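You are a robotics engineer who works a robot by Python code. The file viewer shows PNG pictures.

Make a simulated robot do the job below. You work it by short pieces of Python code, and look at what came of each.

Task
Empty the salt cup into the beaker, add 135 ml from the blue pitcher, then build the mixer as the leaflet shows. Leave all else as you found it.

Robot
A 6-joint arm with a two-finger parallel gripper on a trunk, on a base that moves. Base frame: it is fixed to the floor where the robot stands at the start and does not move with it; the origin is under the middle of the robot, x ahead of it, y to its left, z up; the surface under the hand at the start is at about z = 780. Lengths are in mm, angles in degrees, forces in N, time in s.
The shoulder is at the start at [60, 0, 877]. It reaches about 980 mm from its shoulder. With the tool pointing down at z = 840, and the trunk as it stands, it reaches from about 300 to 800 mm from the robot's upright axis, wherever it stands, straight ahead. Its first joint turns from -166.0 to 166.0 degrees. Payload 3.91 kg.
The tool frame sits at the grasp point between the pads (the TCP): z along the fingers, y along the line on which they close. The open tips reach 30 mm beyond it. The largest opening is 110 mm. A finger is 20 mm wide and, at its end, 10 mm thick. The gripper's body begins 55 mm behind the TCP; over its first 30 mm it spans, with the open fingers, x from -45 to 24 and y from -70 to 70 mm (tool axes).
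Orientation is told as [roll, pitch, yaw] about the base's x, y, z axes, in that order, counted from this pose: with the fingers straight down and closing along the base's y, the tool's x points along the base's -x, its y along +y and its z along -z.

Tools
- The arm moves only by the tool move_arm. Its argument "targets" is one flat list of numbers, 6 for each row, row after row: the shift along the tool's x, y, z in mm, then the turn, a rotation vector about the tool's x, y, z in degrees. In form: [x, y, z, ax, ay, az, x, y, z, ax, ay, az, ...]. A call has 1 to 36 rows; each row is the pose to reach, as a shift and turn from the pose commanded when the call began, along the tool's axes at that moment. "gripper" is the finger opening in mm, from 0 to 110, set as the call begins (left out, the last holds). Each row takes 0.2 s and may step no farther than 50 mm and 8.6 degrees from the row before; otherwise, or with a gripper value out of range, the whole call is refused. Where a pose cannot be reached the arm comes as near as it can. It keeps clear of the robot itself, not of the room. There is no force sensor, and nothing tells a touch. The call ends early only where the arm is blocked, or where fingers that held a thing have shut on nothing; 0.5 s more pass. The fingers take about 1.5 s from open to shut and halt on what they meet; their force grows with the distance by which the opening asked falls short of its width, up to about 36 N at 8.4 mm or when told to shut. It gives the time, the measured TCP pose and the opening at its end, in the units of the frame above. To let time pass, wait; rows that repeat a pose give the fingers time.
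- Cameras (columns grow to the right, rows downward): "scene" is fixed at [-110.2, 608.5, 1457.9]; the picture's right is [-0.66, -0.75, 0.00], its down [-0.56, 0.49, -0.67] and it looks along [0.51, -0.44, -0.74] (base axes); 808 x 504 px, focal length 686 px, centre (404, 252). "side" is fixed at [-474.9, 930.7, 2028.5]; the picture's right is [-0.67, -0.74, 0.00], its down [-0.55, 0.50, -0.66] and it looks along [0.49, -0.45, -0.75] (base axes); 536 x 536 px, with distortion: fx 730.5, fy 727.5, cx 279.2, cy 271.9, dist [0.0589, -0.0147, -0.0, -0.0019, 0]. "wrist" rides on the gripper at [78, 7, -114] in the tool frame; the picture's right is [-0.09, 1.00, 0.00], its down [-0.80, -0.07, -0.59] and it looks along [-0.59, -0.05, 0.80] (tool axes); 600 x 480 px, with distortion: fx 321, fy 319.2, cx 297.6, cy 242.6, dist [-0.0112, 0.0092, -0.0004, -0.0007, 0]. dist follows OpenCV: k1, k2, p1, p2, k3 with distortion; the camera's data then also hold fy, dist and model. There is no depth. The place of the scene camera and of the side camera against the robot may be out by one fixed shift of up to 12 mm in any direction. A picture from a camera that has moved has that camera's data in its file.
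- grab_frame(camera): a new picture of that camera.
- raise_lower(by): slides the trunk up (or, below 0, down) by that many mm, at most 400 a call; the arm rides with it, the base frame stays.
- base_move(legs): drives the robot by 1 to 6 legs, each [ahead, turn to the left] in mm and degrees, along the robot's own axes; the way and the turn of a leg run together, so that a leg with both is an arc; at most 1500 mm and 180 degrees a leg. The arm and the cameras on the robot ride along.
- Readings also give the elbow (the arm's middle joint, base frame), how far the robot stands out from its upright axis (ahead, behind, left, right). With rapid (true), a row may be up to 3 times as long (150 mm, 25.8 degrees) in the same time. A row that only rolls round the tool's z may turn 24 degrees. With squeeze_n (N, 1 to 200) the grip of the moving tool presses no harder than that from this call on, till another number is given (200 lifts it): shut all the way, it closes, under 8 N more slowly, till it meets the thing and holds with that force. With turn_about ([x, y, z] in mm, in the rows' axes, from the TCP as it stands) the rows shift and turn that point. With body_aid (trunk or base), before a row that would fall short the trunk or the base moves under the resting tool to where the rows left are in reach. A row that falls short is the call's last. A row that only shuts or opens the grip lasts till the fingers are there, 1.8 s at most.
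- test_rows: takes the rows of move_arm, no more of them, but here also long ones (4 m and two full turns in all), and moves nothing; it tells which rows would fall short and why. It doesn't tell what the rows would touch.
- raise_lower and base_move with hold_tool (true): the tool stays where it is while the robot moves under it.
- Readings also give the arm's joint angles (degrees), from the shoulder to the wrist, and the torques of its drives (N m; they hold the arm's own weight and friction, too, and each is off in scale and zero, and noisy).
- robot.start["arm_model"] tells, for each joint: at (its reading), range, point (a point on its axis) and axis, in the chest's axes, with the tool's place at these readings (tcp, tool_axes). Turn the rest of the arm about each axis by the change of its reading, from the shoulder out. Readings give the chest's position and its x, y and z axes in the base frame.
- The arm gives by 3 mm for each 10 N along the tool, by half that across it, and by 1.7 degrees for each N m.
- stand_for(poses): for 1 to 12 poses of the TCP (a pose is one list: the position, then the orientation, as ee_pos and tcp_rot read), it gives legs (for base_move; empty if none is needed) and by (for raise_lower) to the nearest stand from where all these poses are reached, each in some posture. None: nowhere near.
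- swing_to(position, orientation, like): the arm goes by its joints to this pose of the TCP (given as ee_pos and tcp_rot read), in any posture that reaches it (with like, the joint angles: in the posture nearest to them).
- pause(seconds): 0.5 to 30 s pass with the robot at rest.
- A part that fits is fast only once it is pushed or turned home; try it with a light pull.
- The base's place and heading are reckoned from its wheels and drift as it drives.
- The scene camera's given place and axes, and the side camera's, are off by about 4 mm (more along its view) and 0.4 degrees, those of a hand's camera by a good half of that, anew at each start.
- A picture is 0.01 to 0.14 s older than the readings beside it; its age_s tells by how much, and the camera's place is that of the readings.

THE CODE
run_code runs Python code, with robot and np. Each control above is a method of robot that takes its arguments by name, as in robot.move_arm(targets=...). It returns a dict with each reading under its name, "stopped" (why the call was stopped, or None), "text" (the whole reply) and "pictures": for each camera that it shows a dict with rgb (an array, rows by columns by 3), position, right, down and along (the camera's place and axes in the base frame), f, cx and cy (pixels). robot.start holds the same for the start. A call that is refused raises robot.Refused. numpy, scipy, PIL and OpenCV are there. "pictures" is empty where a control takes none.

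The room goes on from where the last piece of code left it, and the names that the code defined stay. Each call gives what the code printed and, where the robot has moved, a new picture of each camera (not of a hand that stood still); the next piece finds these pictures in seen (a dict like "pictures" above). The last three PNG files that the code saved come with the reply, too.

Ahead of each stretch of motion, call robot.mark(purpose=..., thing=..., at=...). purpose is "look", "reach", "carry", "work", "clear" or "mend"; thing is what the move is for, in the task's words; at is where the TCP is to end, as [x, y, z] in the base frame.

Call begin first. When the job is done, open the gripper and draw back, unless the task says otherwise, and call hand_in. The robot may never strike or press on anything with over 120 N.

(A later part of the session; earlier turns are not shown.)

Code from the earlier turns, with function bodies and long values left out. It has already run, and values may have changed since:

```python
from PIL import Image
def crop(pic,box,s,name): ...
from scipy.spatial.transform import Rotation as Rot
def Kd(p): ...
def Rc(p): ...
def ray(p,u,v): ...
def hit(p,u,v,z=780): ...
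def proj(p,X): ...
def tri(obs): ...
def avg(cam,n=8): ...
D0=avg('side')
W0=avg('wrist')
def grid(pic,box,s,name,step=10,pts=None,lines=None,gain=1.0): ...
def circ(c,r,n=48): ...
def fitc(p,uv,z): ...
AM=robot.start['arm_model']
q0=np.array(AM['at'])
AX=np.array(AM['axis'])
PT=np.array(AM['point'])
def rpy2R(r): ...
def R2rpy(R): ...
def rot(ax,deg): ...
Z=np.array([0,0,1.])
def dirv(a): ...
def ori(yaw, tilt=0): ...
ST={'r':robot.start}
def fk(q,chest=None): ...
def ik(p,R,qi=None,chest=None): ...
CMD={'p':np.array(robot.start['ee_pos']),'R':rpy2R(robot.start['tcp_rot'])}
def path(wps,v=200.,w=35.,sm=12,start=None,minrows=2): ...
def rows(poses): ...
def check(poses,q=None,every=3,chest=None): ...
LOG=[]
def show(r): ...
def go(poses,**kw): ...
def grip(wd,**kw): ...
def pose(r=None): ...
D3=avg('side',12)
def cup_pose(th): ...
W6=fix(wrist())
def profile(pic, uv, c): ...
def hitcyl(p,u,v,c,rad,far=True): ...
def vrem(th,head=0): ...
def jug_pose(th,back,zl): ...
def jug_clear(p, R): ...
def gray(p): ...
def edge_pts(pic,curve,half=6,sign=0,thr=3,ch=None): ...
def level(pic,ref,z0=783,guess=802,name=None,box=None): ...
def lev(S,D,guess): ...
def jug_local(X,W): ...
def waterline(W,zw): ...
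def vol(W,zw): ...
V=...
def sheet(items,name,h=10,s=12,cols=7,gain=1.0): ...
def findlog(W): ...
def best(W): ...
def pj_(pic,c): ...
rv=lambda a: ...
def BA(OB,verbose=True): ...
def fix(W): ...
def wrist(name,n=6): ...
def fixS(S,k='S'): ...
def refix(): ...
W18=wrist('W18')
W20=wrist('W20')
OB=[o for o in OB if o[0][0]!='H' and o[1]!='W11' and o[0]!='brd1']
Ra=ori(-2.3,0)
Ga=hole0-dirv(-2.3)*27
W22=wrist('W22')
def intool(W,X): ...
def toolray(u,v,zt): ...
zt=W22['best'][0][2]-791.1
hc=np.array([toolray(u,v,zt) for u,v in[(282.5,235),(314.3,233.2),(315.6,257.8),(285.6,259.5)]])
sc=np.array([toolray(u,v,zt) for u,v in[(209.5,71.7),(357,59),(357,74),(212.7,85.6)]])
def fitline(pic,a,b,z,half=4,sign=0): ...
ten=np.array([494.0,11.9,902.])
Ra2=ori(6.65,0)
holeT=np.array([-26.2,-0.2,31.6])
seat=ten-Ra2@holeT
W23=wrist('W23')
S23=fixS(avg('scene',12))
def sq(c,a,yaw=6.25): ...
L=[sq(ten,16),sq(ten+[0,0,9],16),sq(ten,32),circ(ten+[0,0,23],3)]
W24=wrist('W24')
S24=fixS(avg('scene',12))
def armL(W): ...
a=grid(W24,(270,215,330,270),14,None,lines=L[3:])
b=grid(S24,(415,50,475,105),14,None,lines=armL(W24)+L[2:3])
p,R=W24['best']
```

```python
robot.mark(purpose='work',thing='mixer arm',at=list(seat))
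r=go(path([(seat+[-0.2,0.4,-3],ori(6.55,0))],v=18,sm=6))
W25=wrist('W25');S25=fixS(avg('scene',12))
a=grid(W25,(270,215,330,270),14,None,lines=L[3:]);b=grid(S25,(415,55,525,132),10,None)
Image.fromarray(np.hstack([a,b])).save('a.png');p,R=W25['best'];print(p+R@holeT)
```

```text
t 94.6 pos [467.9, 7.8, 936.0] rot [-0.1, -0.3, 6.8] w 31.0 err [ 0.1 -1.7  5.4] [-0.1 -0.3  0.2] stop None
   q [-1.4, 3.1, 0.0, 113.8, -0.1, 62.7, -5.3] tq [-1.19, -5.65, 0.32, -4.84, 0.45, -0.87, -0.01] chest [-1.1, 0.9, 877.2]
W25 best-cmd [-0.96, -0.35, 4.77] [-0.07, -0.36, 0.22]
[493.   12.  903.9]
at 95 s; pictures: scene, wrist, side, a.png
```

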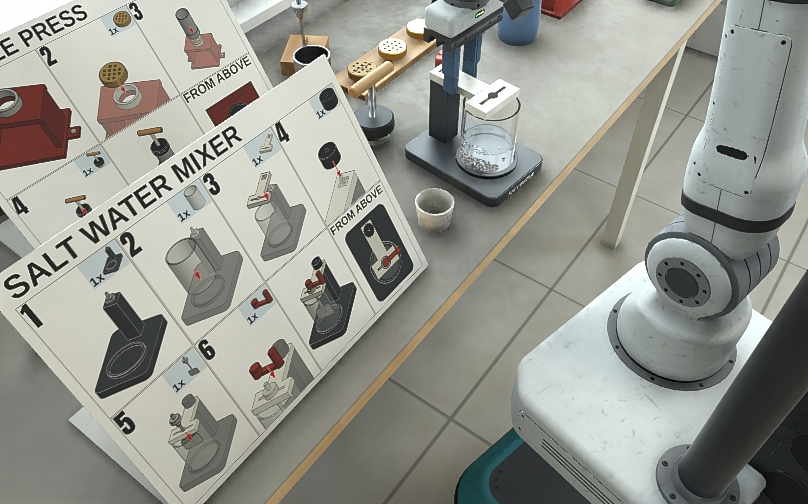

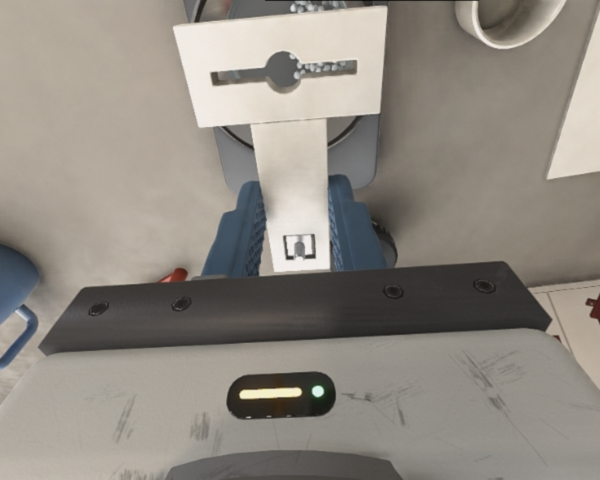

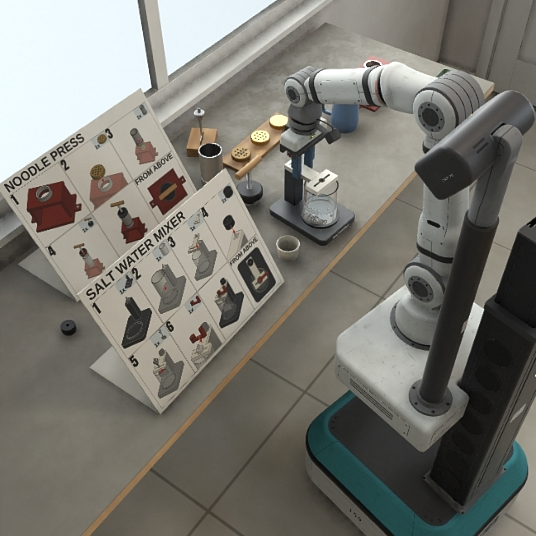

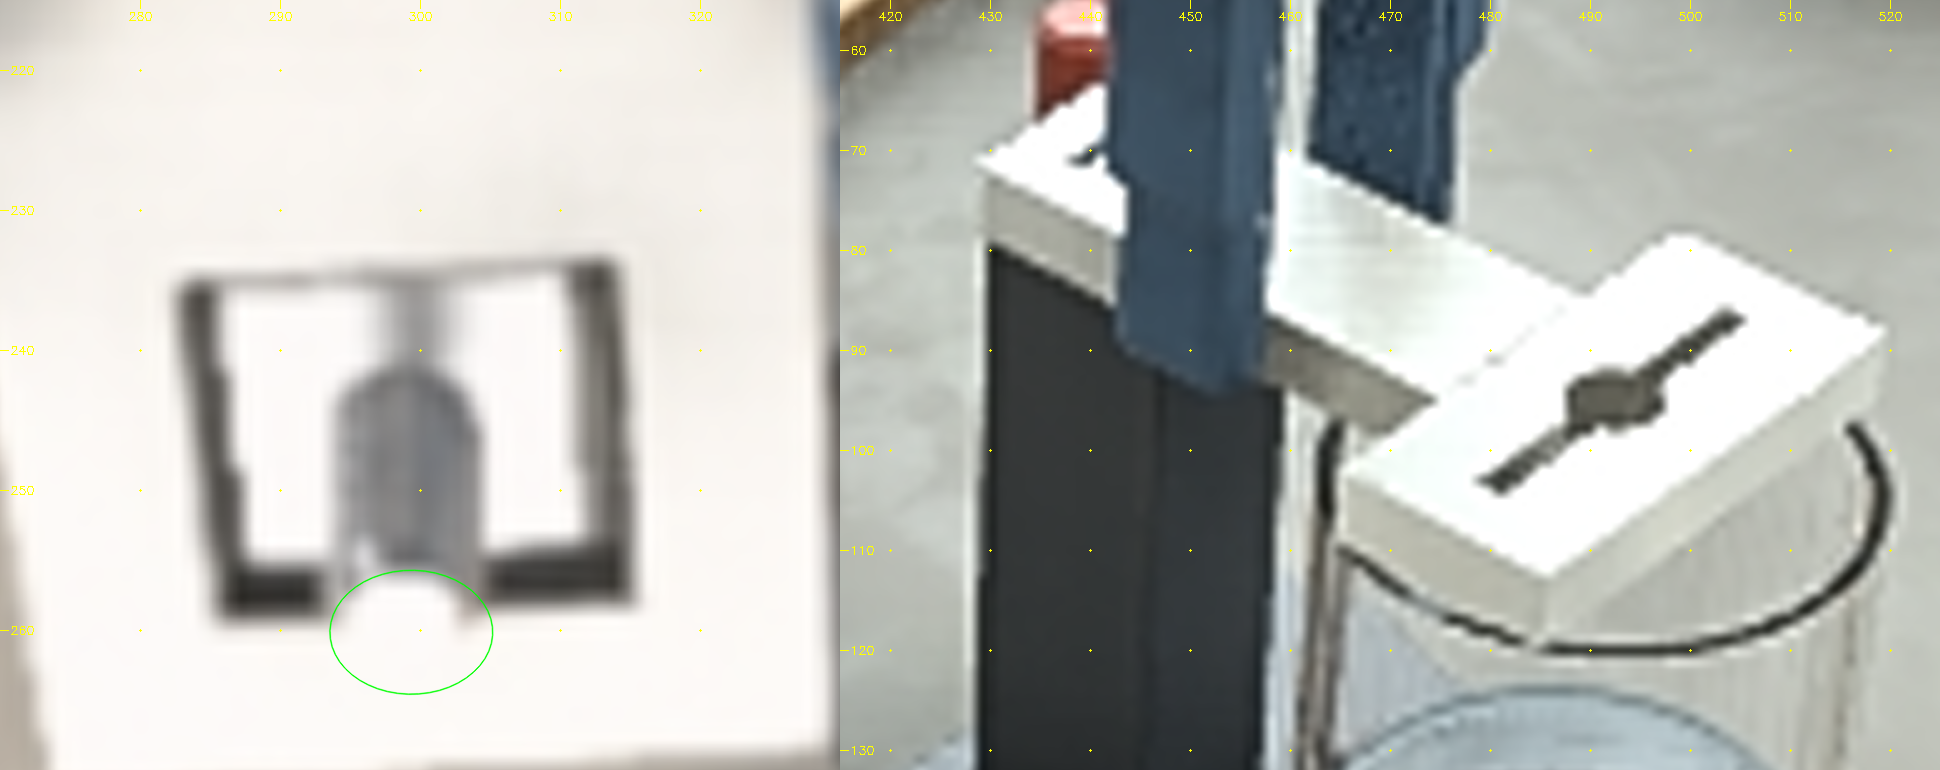

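```python
Rs=ori(6.55,0)
r=go(path([(seat+[0,0.4,-7],Rs)],v=18,sm=4));W26=wrist('W26')
r=go(path([(seat+[0,0.4,3.3],Rs)],v=22,sm=4));W27=wrist('W27');S27=fixS(avg('scene',12))
Image.fromarray(np.hstack([grid(W,(275,220,325,270),12,None) for W in(W25,W26,W27)])).save('a.png')
Image.fromarray(np.hstack([grid(S,(400,55,550,215),6,None) for S in(S25,S27)])).save('b.png')
print(r['robot x, y, heading'])
```

```text
t 95.2 pos [467.8, 7.8, 936.0] rot [-0.1, -0.6, 6.9] w 31.0 err [-0.2 -1.7  9.4] [-0.  -0.6  0.3] stop None
   q [-1.4, 3.0, 0.0, 114.0, -0.1, 62.4, -5.3] tq [-1.15, -1.89, 0.37, -1.63, 0.44, -0.92, -0.07] chest [-1.6, 0.8, 877.2]
W26 best-cmd [-1.3, -0.35, 8.54] [-0.05, -0.6, 0.27]
t 96.2 pos [468.2, 7.8, 936.2] rot [0.0, 0.0, 6.8] w 31.0 err [ 0.2 -1.7 -0.7] [0.  0.  0.2] stop None
   q [-1.4, 3.2, 0.0, 113.5, -0.1, 63.3, -5.4] tq [-1.43, -10.41, 0.24, -11.34, 0.31, -1.36, -0.02] chest [-0.6, 0.9, 876.7]
W27 best-cmd [-0.55, -0.18, -0.74] [-0.04, -0.0, 0.27]
[1.4, -2.9, 0.1]
at 96 s; pictures: scene, wrist, side, a.png, b.png
```

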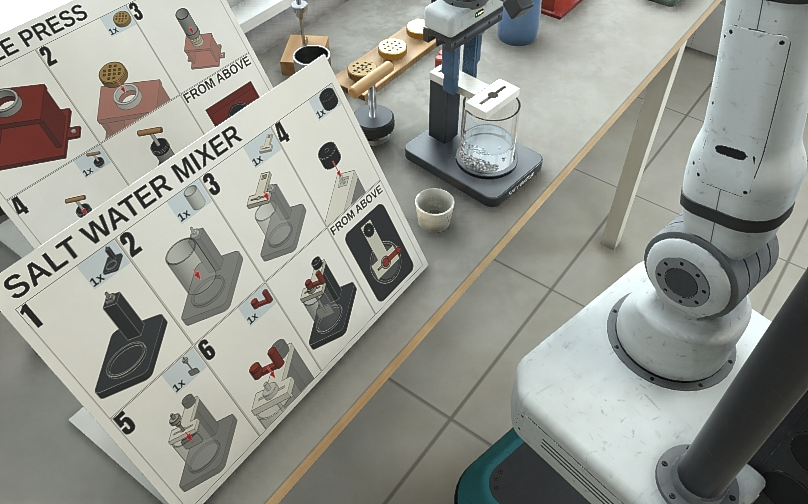

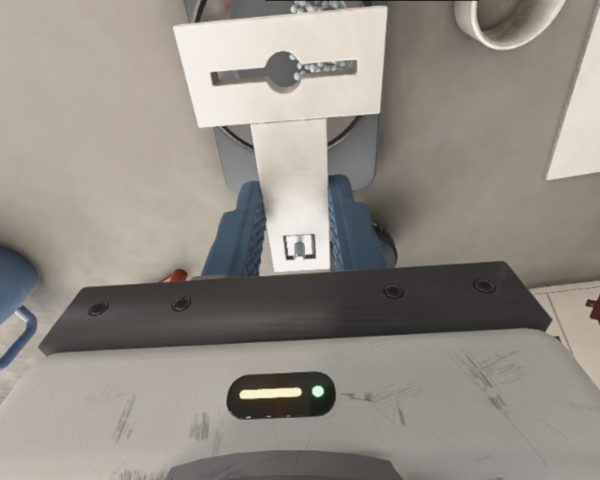

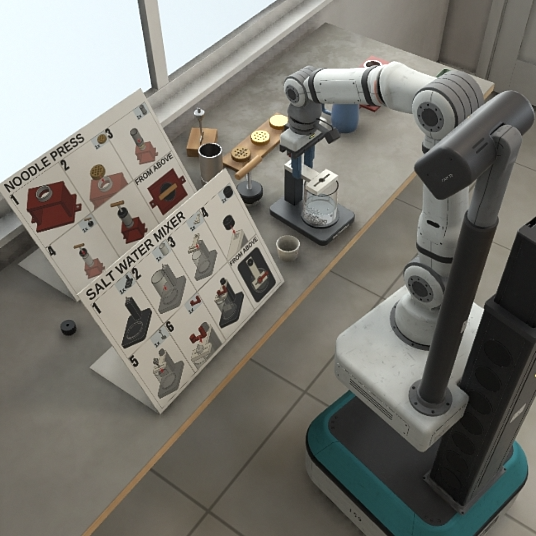

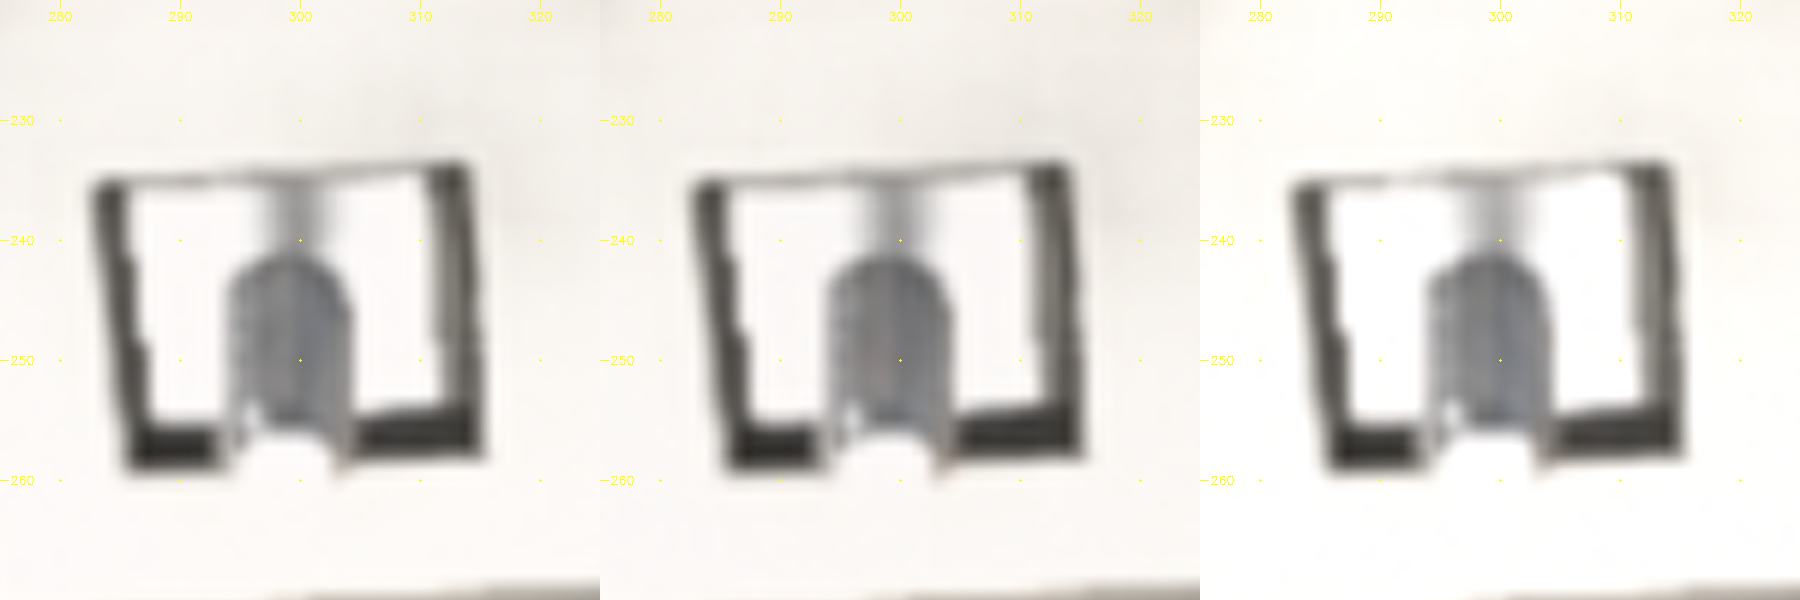

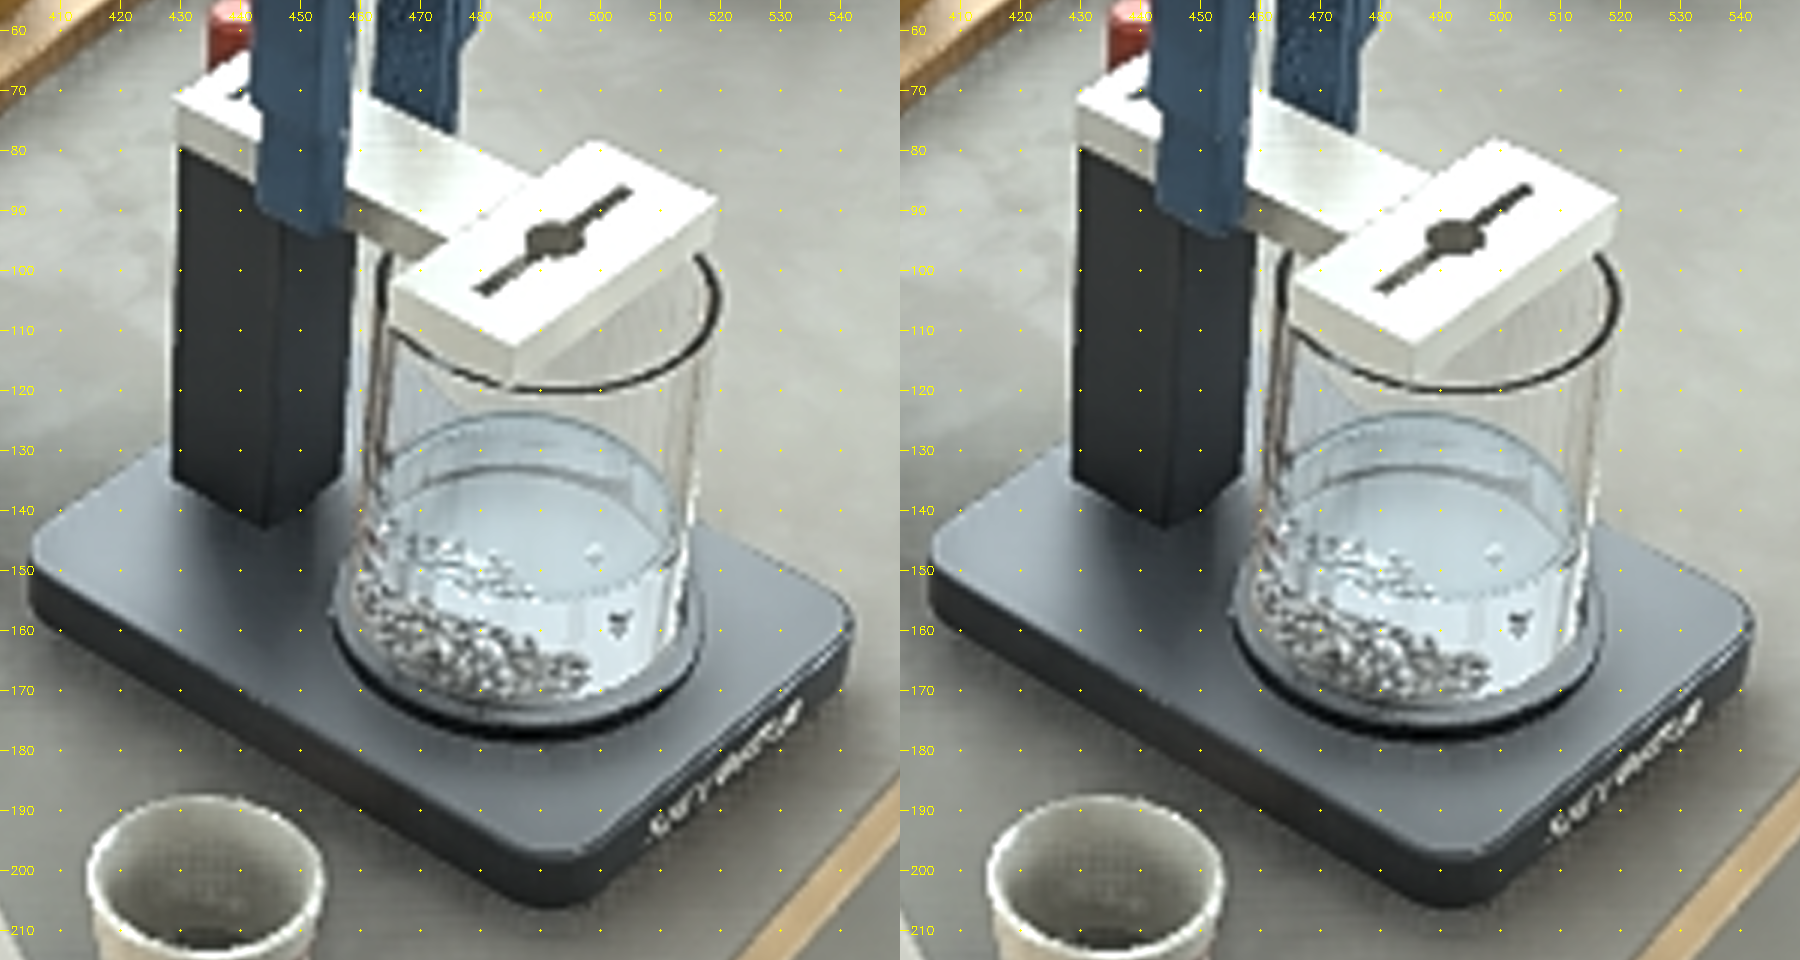

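```python
V['D']=D3
OB+=[('A1','D',331,150.7),('A2','D',322.6,156.3),('hub','D',294.5,139.8),('hdl','D',291.3,145.3),('A5','D',369.3,170.3),('A4','D',348.3,183.3),('A3','D',338.7,176),('A6','D',360,163.5)]
OB=[o for o in OB if o[0] not in('B1','B2','T1','T2')]
sheet([o for o in OB if o[1]=='D']+[('LT','S',325,55.5),('LT','D',223.5,168.3),('LB','W20',537,200),('LB','W6',294,253),('LB','W1',211,196),('LB','W23',532,167)],'a.png')
print('platform',[hit(V['S'],u,v,717) for u,v in[(512,372),(648,258),(700,504)]],[hit(D0,u,v,717) for u,v in[(331,343),(438,428),(410,272)]])
print(robot.stand_for(poses=[[528,628,814,0,0,12],[494,12,945,0,0,6],[815,38,930,0,0,6]]))
grid(D3,(280,60,536,536),2.6,'b.png',step=20)
```

```text
platform [array([162., 198., 717.]), array([163.5, -93.7, 717. ]), array([-90.1, 166.9, 717. ])] [array([152.5, 207.1, 717. ]), array([-140.6,  196.6,  717. ]), array([174.2, -81.4, 717. ])]
{'stopped': None, 'text': 'legs: [[0.0, 45.0], [212.1, 0.0], [0.0, -45.0]]\nby: 300.0', 'legs': [[0.0, 45.0], [212.1, 0.0], [0.0, -45.0]], 'by': 300.0, 'pictures': {}}
at 96 s; pictures: scene, wrist, side, a.png, b.png
```

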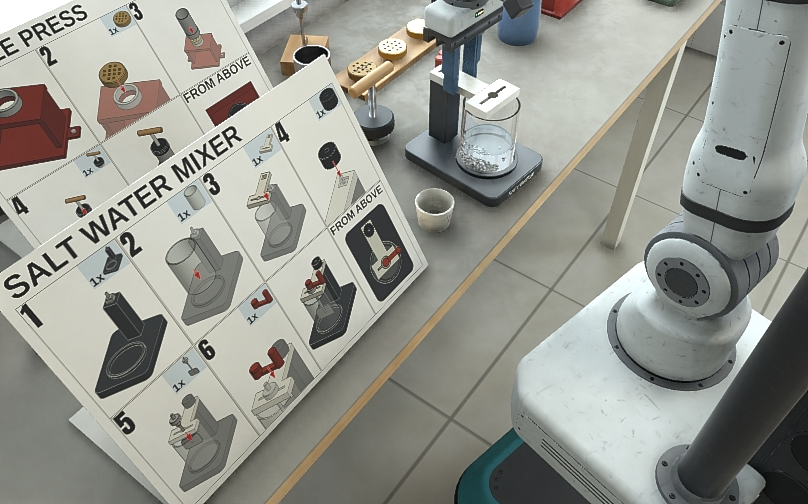

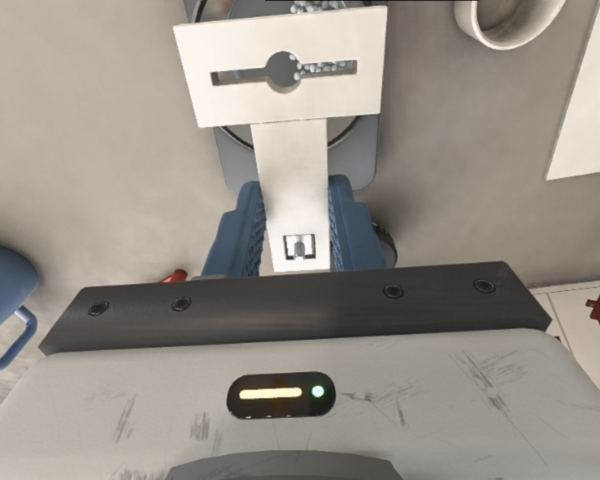

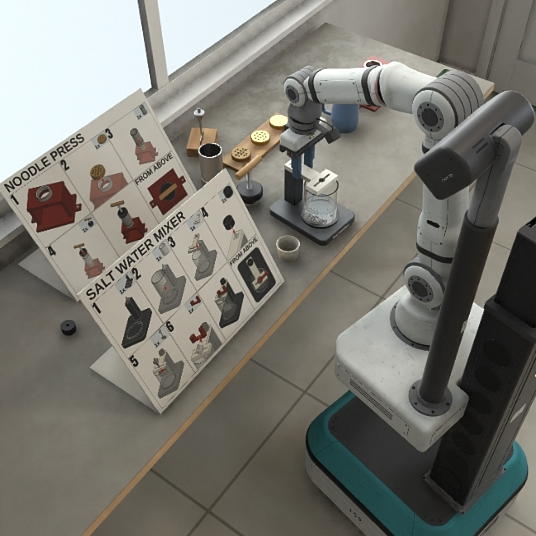

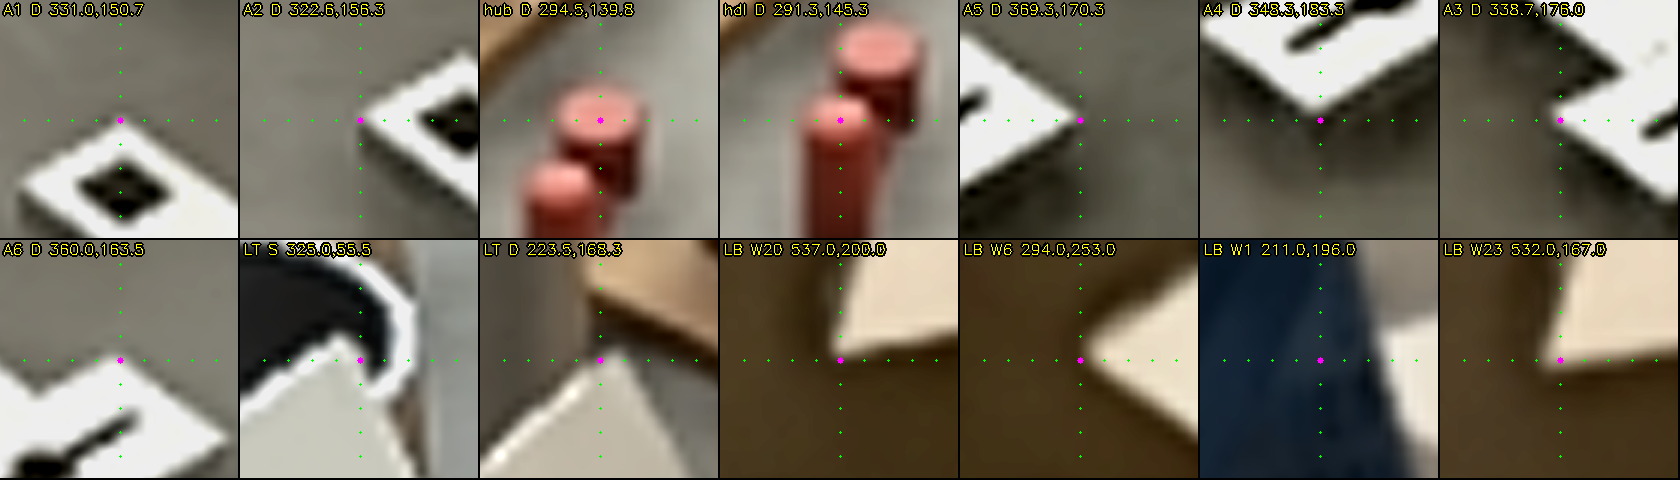

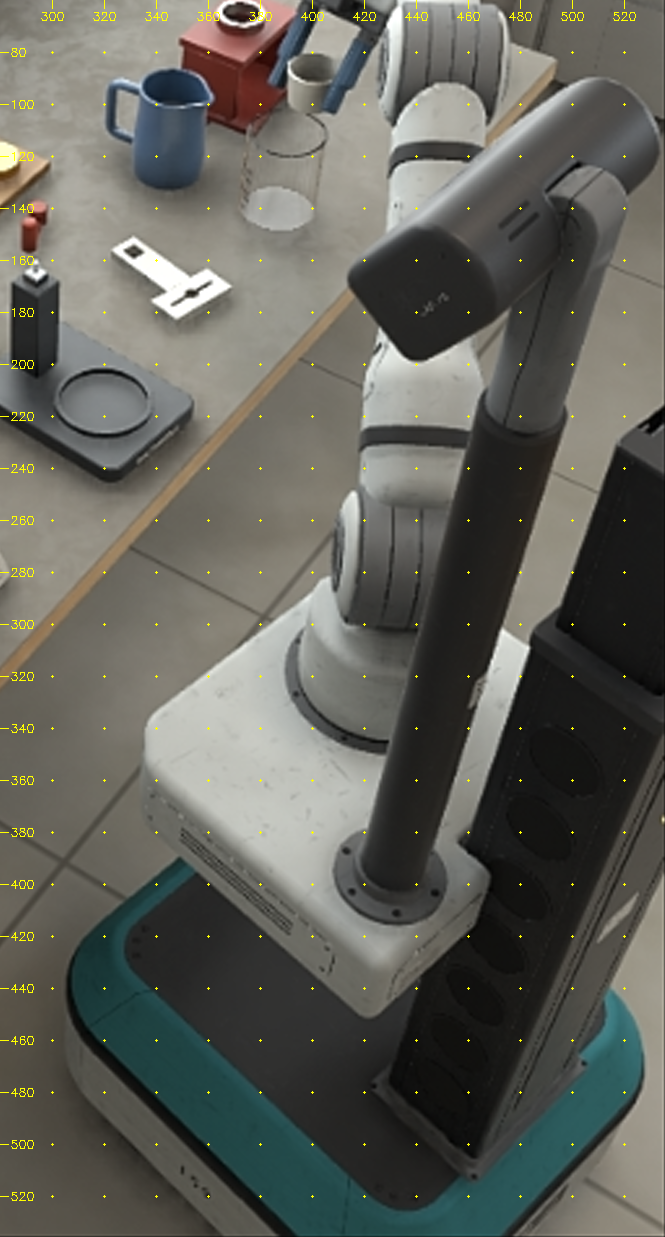

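```python
OB=[o for o in OB if o[1]!='D']+[('A1','D',331,150.5),('A2','D',322.3,156.2),('hub','D',294.4,139.5),('hdl','D',291.1,144.8),('A5','D',369.5,170.2),('A4','D',347.6,182.9),('A3','D',337.8,175.5),('A6','D',359.6,163.2),
('LB','W20',536.4,199.7),('LB','W6',294,252.8),('LB','W23',530.5,168)]
t,Rh,cams,XX=BA(OB,False);HE={'t':t,'R':Rh};refix();D=fixS(V['D'],'D');S=V['S']
for z in(1020,1030,1040): print(z,hit(D,76,294,z),hit(D,224.5,167.3,z),hit(S,323.5,53.5,z))
print('bottom',hit(D,89,367),hit(D,160,413),hit(D,284,281),'2nd',hit(D,77,301))
knob=hit(D,67.6,324.5,798);print('knob',knob)
E1=np.array([484,222,1032.]);E2=np.array([392,640,1032.])
def fore_clear(q,chest,Rz,c):
    _,_,pts=fk(q,np.array([0,0,chest]));a=Rz@pts[4]+c;b=Rz@pts[5]+c
    A=a+(b-a)*np.linspace(-.4,1,60)[:,None];B=E1+(E2-E1)*np.linspace(0,1,100)[:,None]
    return np.linalg.norm(A[:,None]-B[None],axis=2).min().round()
for h,f in((0,0),(55,100),(55,120)):
    Rz=rot(Z,h);c=dirv(h)*f
    for ch in(1050,1120,1170):
        o=[]
        for p,y in(([*knob[:2],813],50),([409,2,960],6),([820,38,930],6),([667,-156,812],-50)):
            pl=Rz.T@(np.array(p)-c);a=np.degrees(np.arctan2(pl[1],pl[0]-60))
            q,e=ik(pl,Rz.T@ori(y,0),[-a,30,0,80,0,70,0],np.array([0,0,ch]));o.append((q[[0,1,3,5]].round().tolist(),round(e)))
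            if p[1]>600: fc=fore_clear(q,ch,Rz,c)
        print(h,f,ch,fc,o)
```

```text
t [  78.6     7.82 -116.94] rot [-0.02  0.17  0.24] fing [-0.25  1.    0.23] sd [0.5  0.28 0.58 0.07 0.11 0.06] rms px 0.19054662262471284 fing res [-0.11  0.04  0.21  0.31  0.14 -0.27 -0.22  0.06  0.1   0.17 -0.13  0.06]
A1 [ 571.26 -201.05  791.7 ]
A2 [ 572.83 -168.65  790.97]
A3 [ 489.6  -143.45  791.22]
A4 [ 453.7  -142.1   790.95]
A5 [ 450.79 -217.92  790.83]
A6 [ 486.64 -219.5   791.1 ]
LB [510.2  240.31 781.28]
P1 [479.54  -5.36 901.29]
P2 [475.68  25.47 902.81]
bolt [ 673.05 -399.08  787.44]
brd2 [666.62  28.19 790.99]
hdl [ 641.08 -119.3   814.57]
hub [ 667.12 -155.9   797.76]
tab [ 682.2  -387.37  784.81]
1020 [ 399.2  632.2 1020. ] [ 491.9  213.6 1020. ] [ 501.1  209.6 1020. ]
1030 [ 390.6  635.2 1030. ] [ 482.4  220.7 1030. ] [ 487.6  218.6 1030. ]
1040 [ 382.   638.1 1040. ] [ 472.8  227.8 1040. ] [ 474.   227.6 1040. ]
bottom [420.2 646.3 780. ] [235.2 603.3 780. ] [324.7 195.1 780. ] 2nd [587.6 570.8 780. ]
knob [530.  624.9 798. ]
0 0 1050 10.0 [([-53.0, 87.0, 11.0, 80.0], 6), ([-0.0, 9.0, 135.0, 37.0], 0), ([-3.0, 70.0, 28.0, 82.0], 0), ([14.0, 53.0, 83.0, 44.0], 0)]
0 0 1120 23.0 [([-53.0, 92.0, 11.0, 74.0], 11), ([-0.0, 19.0, 137.0, 24.0], 0), ([-3.0, 74.0, 32.0, 75.0], 0), ([14.0, 61.0, 81.0, 38.0], 0)]
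0 0 1170 32.0 [([-53.0, 96.0, 11.0, 70.0], 16), ([-0.0, 27.0, 138.0, 16.0], 0), ([-3.0, 78.0, 31.0, 71.0], 0), ([14.0, 66.0, 78.0, 35.0], 0)]
55 100 1050 87.0 [([7.0, 57.0, 74.0, 49.0], 0), ([77.0, 8.0, 136.0, 36.0], 0), ([62.0, 62.0, 46.0, 73.0], 0), ([82.0, 55.0, 79.0, 46.0], 0)]
55 100 1120 95.0 [([7.0, 64.0, 72.0, 44.0], 0), ([77.0, 18.0, 138.0, 24.0], 0), ([62.0, 66.0, 48.0, 66.0], 0), ([82.0, 62.0, 77.0, 41.0], 0)]
55 100 1170 99.0 [([7.0, 70.0, 69.0, 41.0], 0), ([77.0, 26.0, 139.0, 15.0], 0), ([62.0, 70.0, 48.0, 63.0], 0), ([82.0, 68.0, 74.0, 38.0], 0)]
55 120 1050 92.0 [([7.0, 55.0, 79.0, 46.0], 0), ([80.0, 8.0, 136.0, 36.0], 0), ([64.0, 59.0, 50.0, 71.0], 0), ([83.0, 55.0, 79.0, 46.0], 0)]
55 120 1120 100.0 [([7.0, 62.0, 77.0, 41.0], 0), ([80.0, 18.0, 139.0, 23.0], 0), ([64.0, 64.0, 52.0, 64.0], 0), ([83.0, 62.0, 77.0, 41.0], 0)]
55 120 1170 104.0 [([7.0, 68.0, 75.0, 38.0], 0), ([80.0, 26.0, 140.0, 15.0], 0), ([64.0, 68.0, 52.0, 60.0], 0), ([83.0, 68.0, 75.0, 38.0], 0)]
at 96 s; pictures: none, as the robot has not moved
```

```python
robot.mark(purpose='clear',thing='mixer arm',at=list(seat+[0,0,241]))
r=go([(seat+[0,0,1.5],Rs)]*4,gripper=60)
print(r['width'])
if r['width']>50:
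    r=robot.raise_lower(by=240);CMD['p']=CMD['p']+[0,0,240];show(r)
    if not r['stopped']:
        robot.mark(purpose='reach',thing='mixer knob',at=[530,625,813])
        r=robot.base_move(legs=[[0,55],[100,0]]);print(r['text']);ST['r']=r;LOG.append(r)
```

```text
t 97.1 pos [468.3, 10.2, 937.0] rot [-0.1, 0.1, 6.8] w 60.1 err [0.3 1.1 1.9] [-0.1  0.1  0.3] stop None
   q [-1.4, 3.4, 0.0, 113.3, -0.1, 63.5, -5.3] tq [-0.21, -10.55, 0.51, -7.99, -0.02, 0.01, -0.04] chest [0.6, 0.1, 876.6]
60.1
t 100.5 pos [468.8, 9.6, 1174.7] rot [-0.1, 0.1, 6.8] w 60.1 err [ 0.8  0.5 -0.4] [-0.1  0.1  0.3] stop None
   q [-1.4, 3.4, 0.0, 113.4, -0.1, 63.3, -5.3] tq [-0.16, -10.81, 0.15, -8.33, -0.01, 0.03, 0.05] chest [-0.5, -0.6, 1116.2]
time_s: 105.0
ee_pos: [309.7, 475.5, 1175.6]
tcp_rot: [0.0, 0.2, 63.5]
width: 60.1
joint angles: [-1.3, 3.3, 0.0, 113.4, -0.1, 63.5, -5.4]
joint torques: [-0.02, -10.18, 0.45, -8.59, -0.05, 0.11, -0.05]
elbow: [124.4, 180.4, 1516.3]
trunk travel left (down, up): [-541.0, 69.0]
robot x, y, heading: [57.3, 82.3, 56.8]
stands out: [515.0, 260.0, 263.0, 263.0]
chest position: [61.3, 78.9, 1117.4]
chest axes: [[0.5484, 0.8362, -0.0004], [-0.8362, 0.5484, 0.0], [0.0002, 0.0004, 1.0]]
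at 105 s; pictures: scene, wrist, side
```

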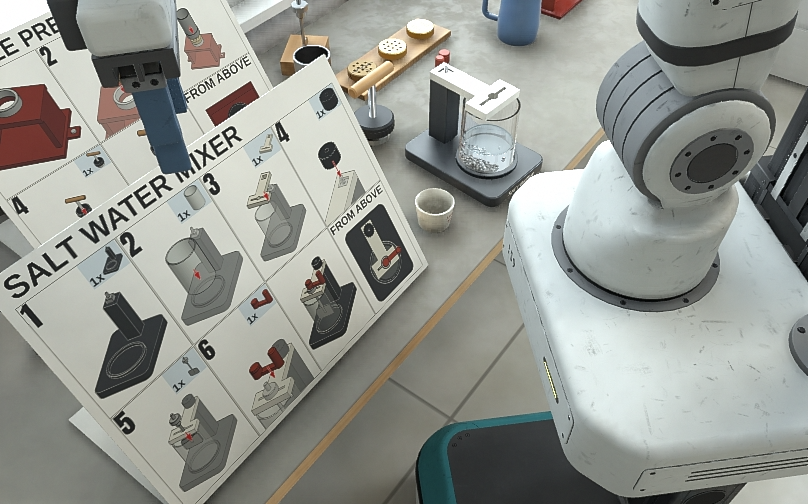

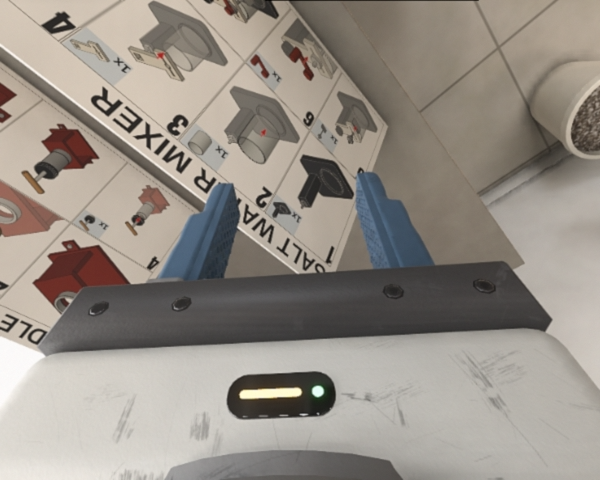

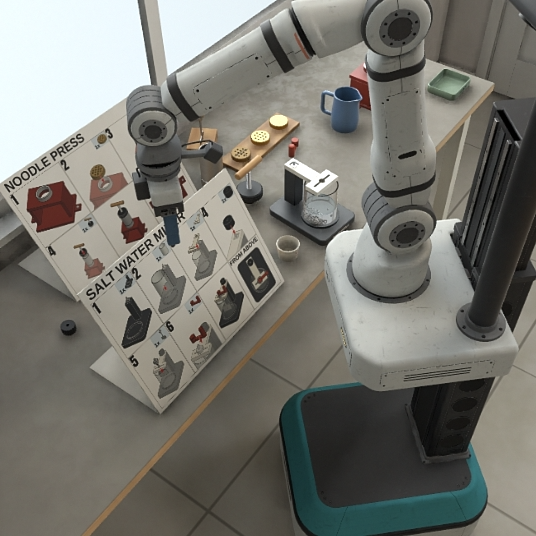

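```python
def fk(q,chest=None,r=None):
    r=ST['r'] if r is None else r
    u,s,vt=np.linalg.svd(np.array(r['chest axes']).T);R=u@vt;t=np.array(r['chest position'],float);pts=[]
    for i in range(7):
        pts.append(R@PT[i]+t)
        if i==2: continue
        Ri=rot(AX[i],q[i]-q0[i]); t=R@(PT[i]-Ri@PT[i])+t; R=R@Ri
    return R@np.array(AM['tcp'])+t, R@np.array(AM['tool_axes']).T, np.array(pts)
def best(W):
    r=W['r'];pf,Rf,_=fk(np.array(r['joint angles']),r=r);pf=pf+np.array(r['chest axes']).T@[-1.0,0.1,-1.1]
    ps=[np.array(r['ee_pos']),pf];Rs=[rpy2R(r['tcp_rot']),Rf]
    if 'raw' in W: ps.append(W['raw']['position']-Rs[0]@[77.7,6.6,-113.7])
    W['ps']=np.array(ps);W['best']=(np.mean(ps,0),Rot.from_matrix(np.array(Rs)).mean().as_matrix());return W
W28=wrist('W28');print(W28['ps']);S28=fixS(avg('scene',16))
CMD['p']=W28['best'][0].copy();CMD['R']=ori(63.3,0)
Rk=ori(58,0)
pa=path([([522,620,1110],Rk),([530,625,1040],Rk),([530,625,895],Rk,0.8)],v=200,sm=15)
check(pa,every=5)
r=go(pa)
W29=wrist('W29');print(W29['ps'])
grid(W29,(230,60,370,180),8,'a.png',lines=[circ([530,625,798],16)])
```

```text
W28 best-cmd [-157.8, 465.81, 0.37] [-0.16, 0.16, 56.95]
[[ 309.7  475.5 1175.6]
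 [ 309.6  473.9 1176. ]
 [ 311.2  475.2 1174.8]]
0 [ 313.   476.8 1174.6] [ -1.1   3.8   0.  113.3   0.   62.9  -5.4] wrist [ 312.9  476.9 1379.6] 
5 [ 453.5  573.1 1131.2] [ 5.7 27.6  0.  86.8  0.  65.6 -8.7] wrist [ 453.4  573.1 1336.2] 
10 [ 529.9  625.  1006.6] [ 8.  47.3  0.  72.2  0.  60.5 -9.3] wrist [ 529.9  625.  1211.6] 
15 [530. 625. 895.] [ 8.  56.1  0.  74.   0.  49.9 -9.3] wrist [ 529.9  625.1 1100. ] 
t 108.5 pos [529.0, 625.7, 894.3] rot [-0.3, 0.1, 58.4] w 60.1 err [-1.   0.7 -0.7] [-0.2 -0.2  0.4] stop None
   q [7.8, 56.0, 0.0, 74.0, -0.5, 50.0, -9.1] tq [-0.52, -24.88, 0.03, -6.98, 0.01, -0.05, 0.0] chest [61.2, 78.7, 1117.4]
W29 best-cmd [-1.15, 0.57, -1.3] [-0.25, -0.24, 0.38]
[[529.  625.7 894.3]
 [528.3 625.1 894.9]
 [529.2 625.9 891.9]]
at 109 s; pictures: scene, wrist, side, a.png
```

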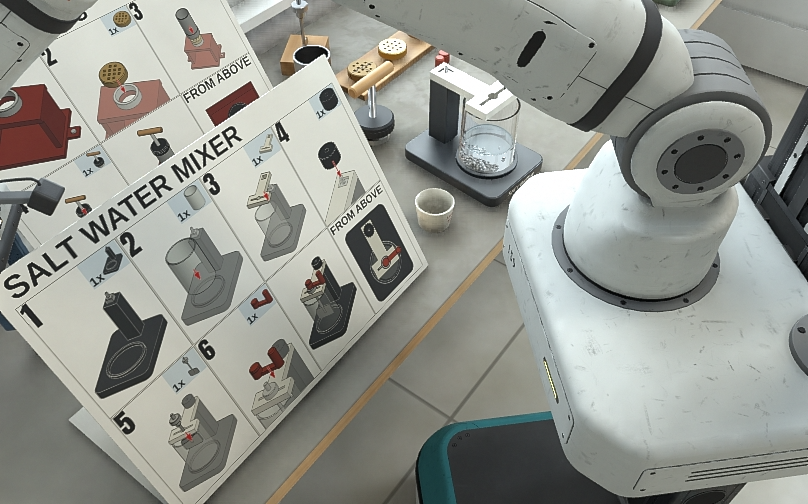

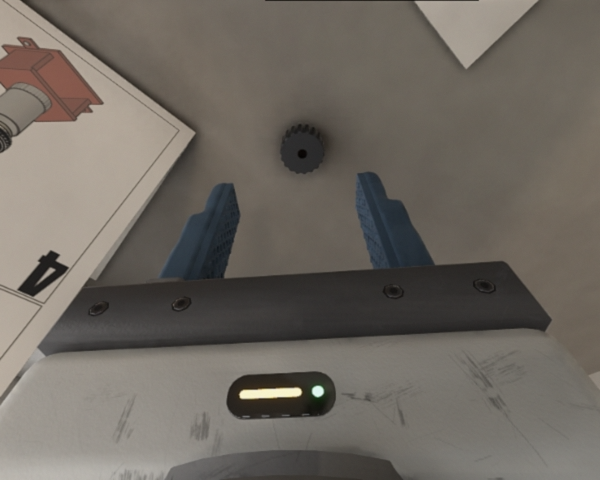

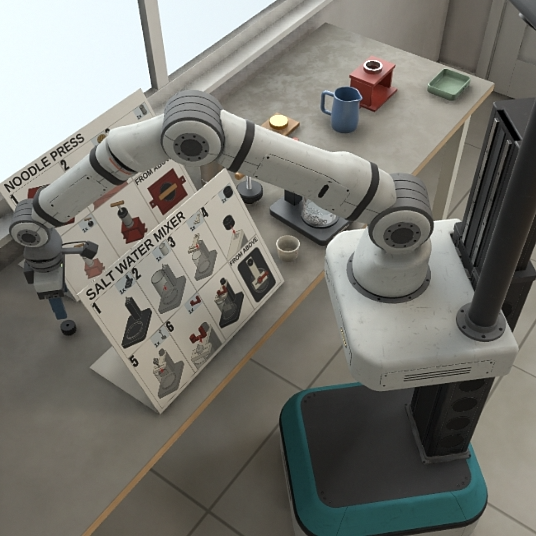

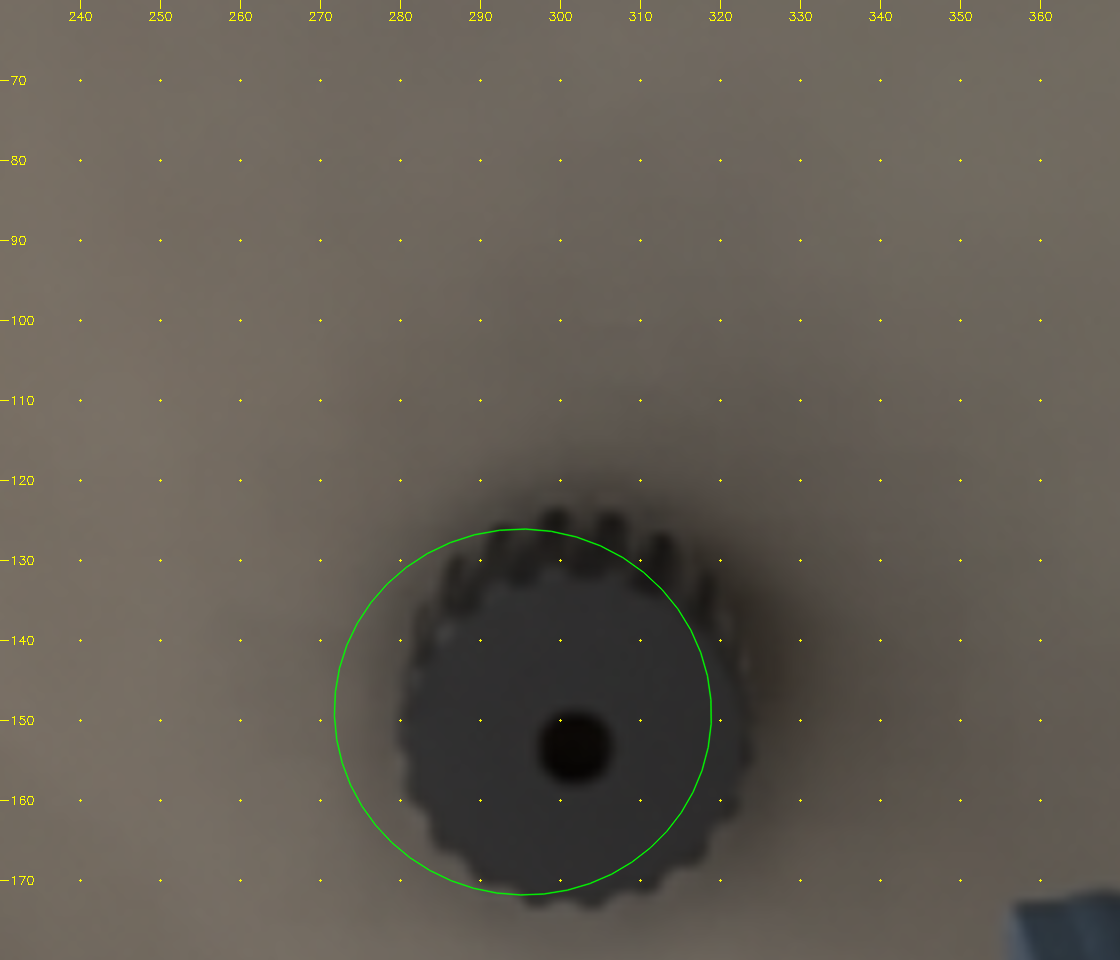

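```python
for z in(794,796,798,800): print(z,hit(W29,301.9,153.4,z),np.linalg.norm((hit(W29,301.9,153.4,z)-hit(W29,302,123.4,780))[:2]).round(1),np.linalg.norm((hit(W29,301.9,153.4,z)-hit(W29,303.5,173.7,z))[:2]).round(1))
kn=hit(W29,301.9,153.4,797.5);Gk=np.array([kn[0]+0.7,kn[1]-0.3,813.3])
r=go(path([(Gk+[0,0,35],Rk),(Gk,Rk,0.5)],v=130,sm=10),gripper=52)
W30=wrist('W30')
r=grip(0)
W31=wrist('W31');print(W31['ps'])
Image.fromarray(np.hstack([grid(W,(240,150,360,250),7,None,gain=1.6) for W in(W30,W31)])).save('a.png')
```

```text
794 [528.7 630.9 794. ] 16.5 15.3
796 [528.3 630.3 796. ] 15.7 15.2
798 [527.8 629.6 798. ] 15.0 15.0
800 [527.4 629.  800. ] 14.2 14.9
t 110.3 pos [527.3, 629.7, 812.5] rot [-0.3, 0.1, 58.4] w 52.3 err [-1.3  0.2 -0.8] [-0.2 -0.2  0.4] stop None
   q [7.5, 64.3, 0.0, 71.3, -0.5, 44.4, -8.8] tq [-0.37, -25.01, 0.47, -6.75, -0.06, 0.07, 0.06] chest [61.2, 78.8, 1117.4]
W30 best-cmd [-1.77, -0.06, -0.91] [-0.24, -0.23, 0.4]
t 111.1 pos [526.9, 629.4, 813.0] rot [-0.3, 0.1, 58.4] w 28.9 err [-1.7 -0.1 -0.3] [-0.2 -0.2  0.4] stop None
   q [7.5, 64.2, 0.0, 71.4, -0.5, 44.4, -8.7] tq [-0.11, -25.63, 0.52, -7.14, -0.04, 0.08, -0.06] chest [61.2, 78.7, 1117.4]
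W31 best-cmd [-2.09, -0.35, -0.34] [-0.24, -0.23, 0.35]
[[526.9 629.4 813. ]
 [526.9 628.9 813.6]
 [525.8 629.1 812.3]]
at 111 s; pictures: scene, wrist, side, a.png
```

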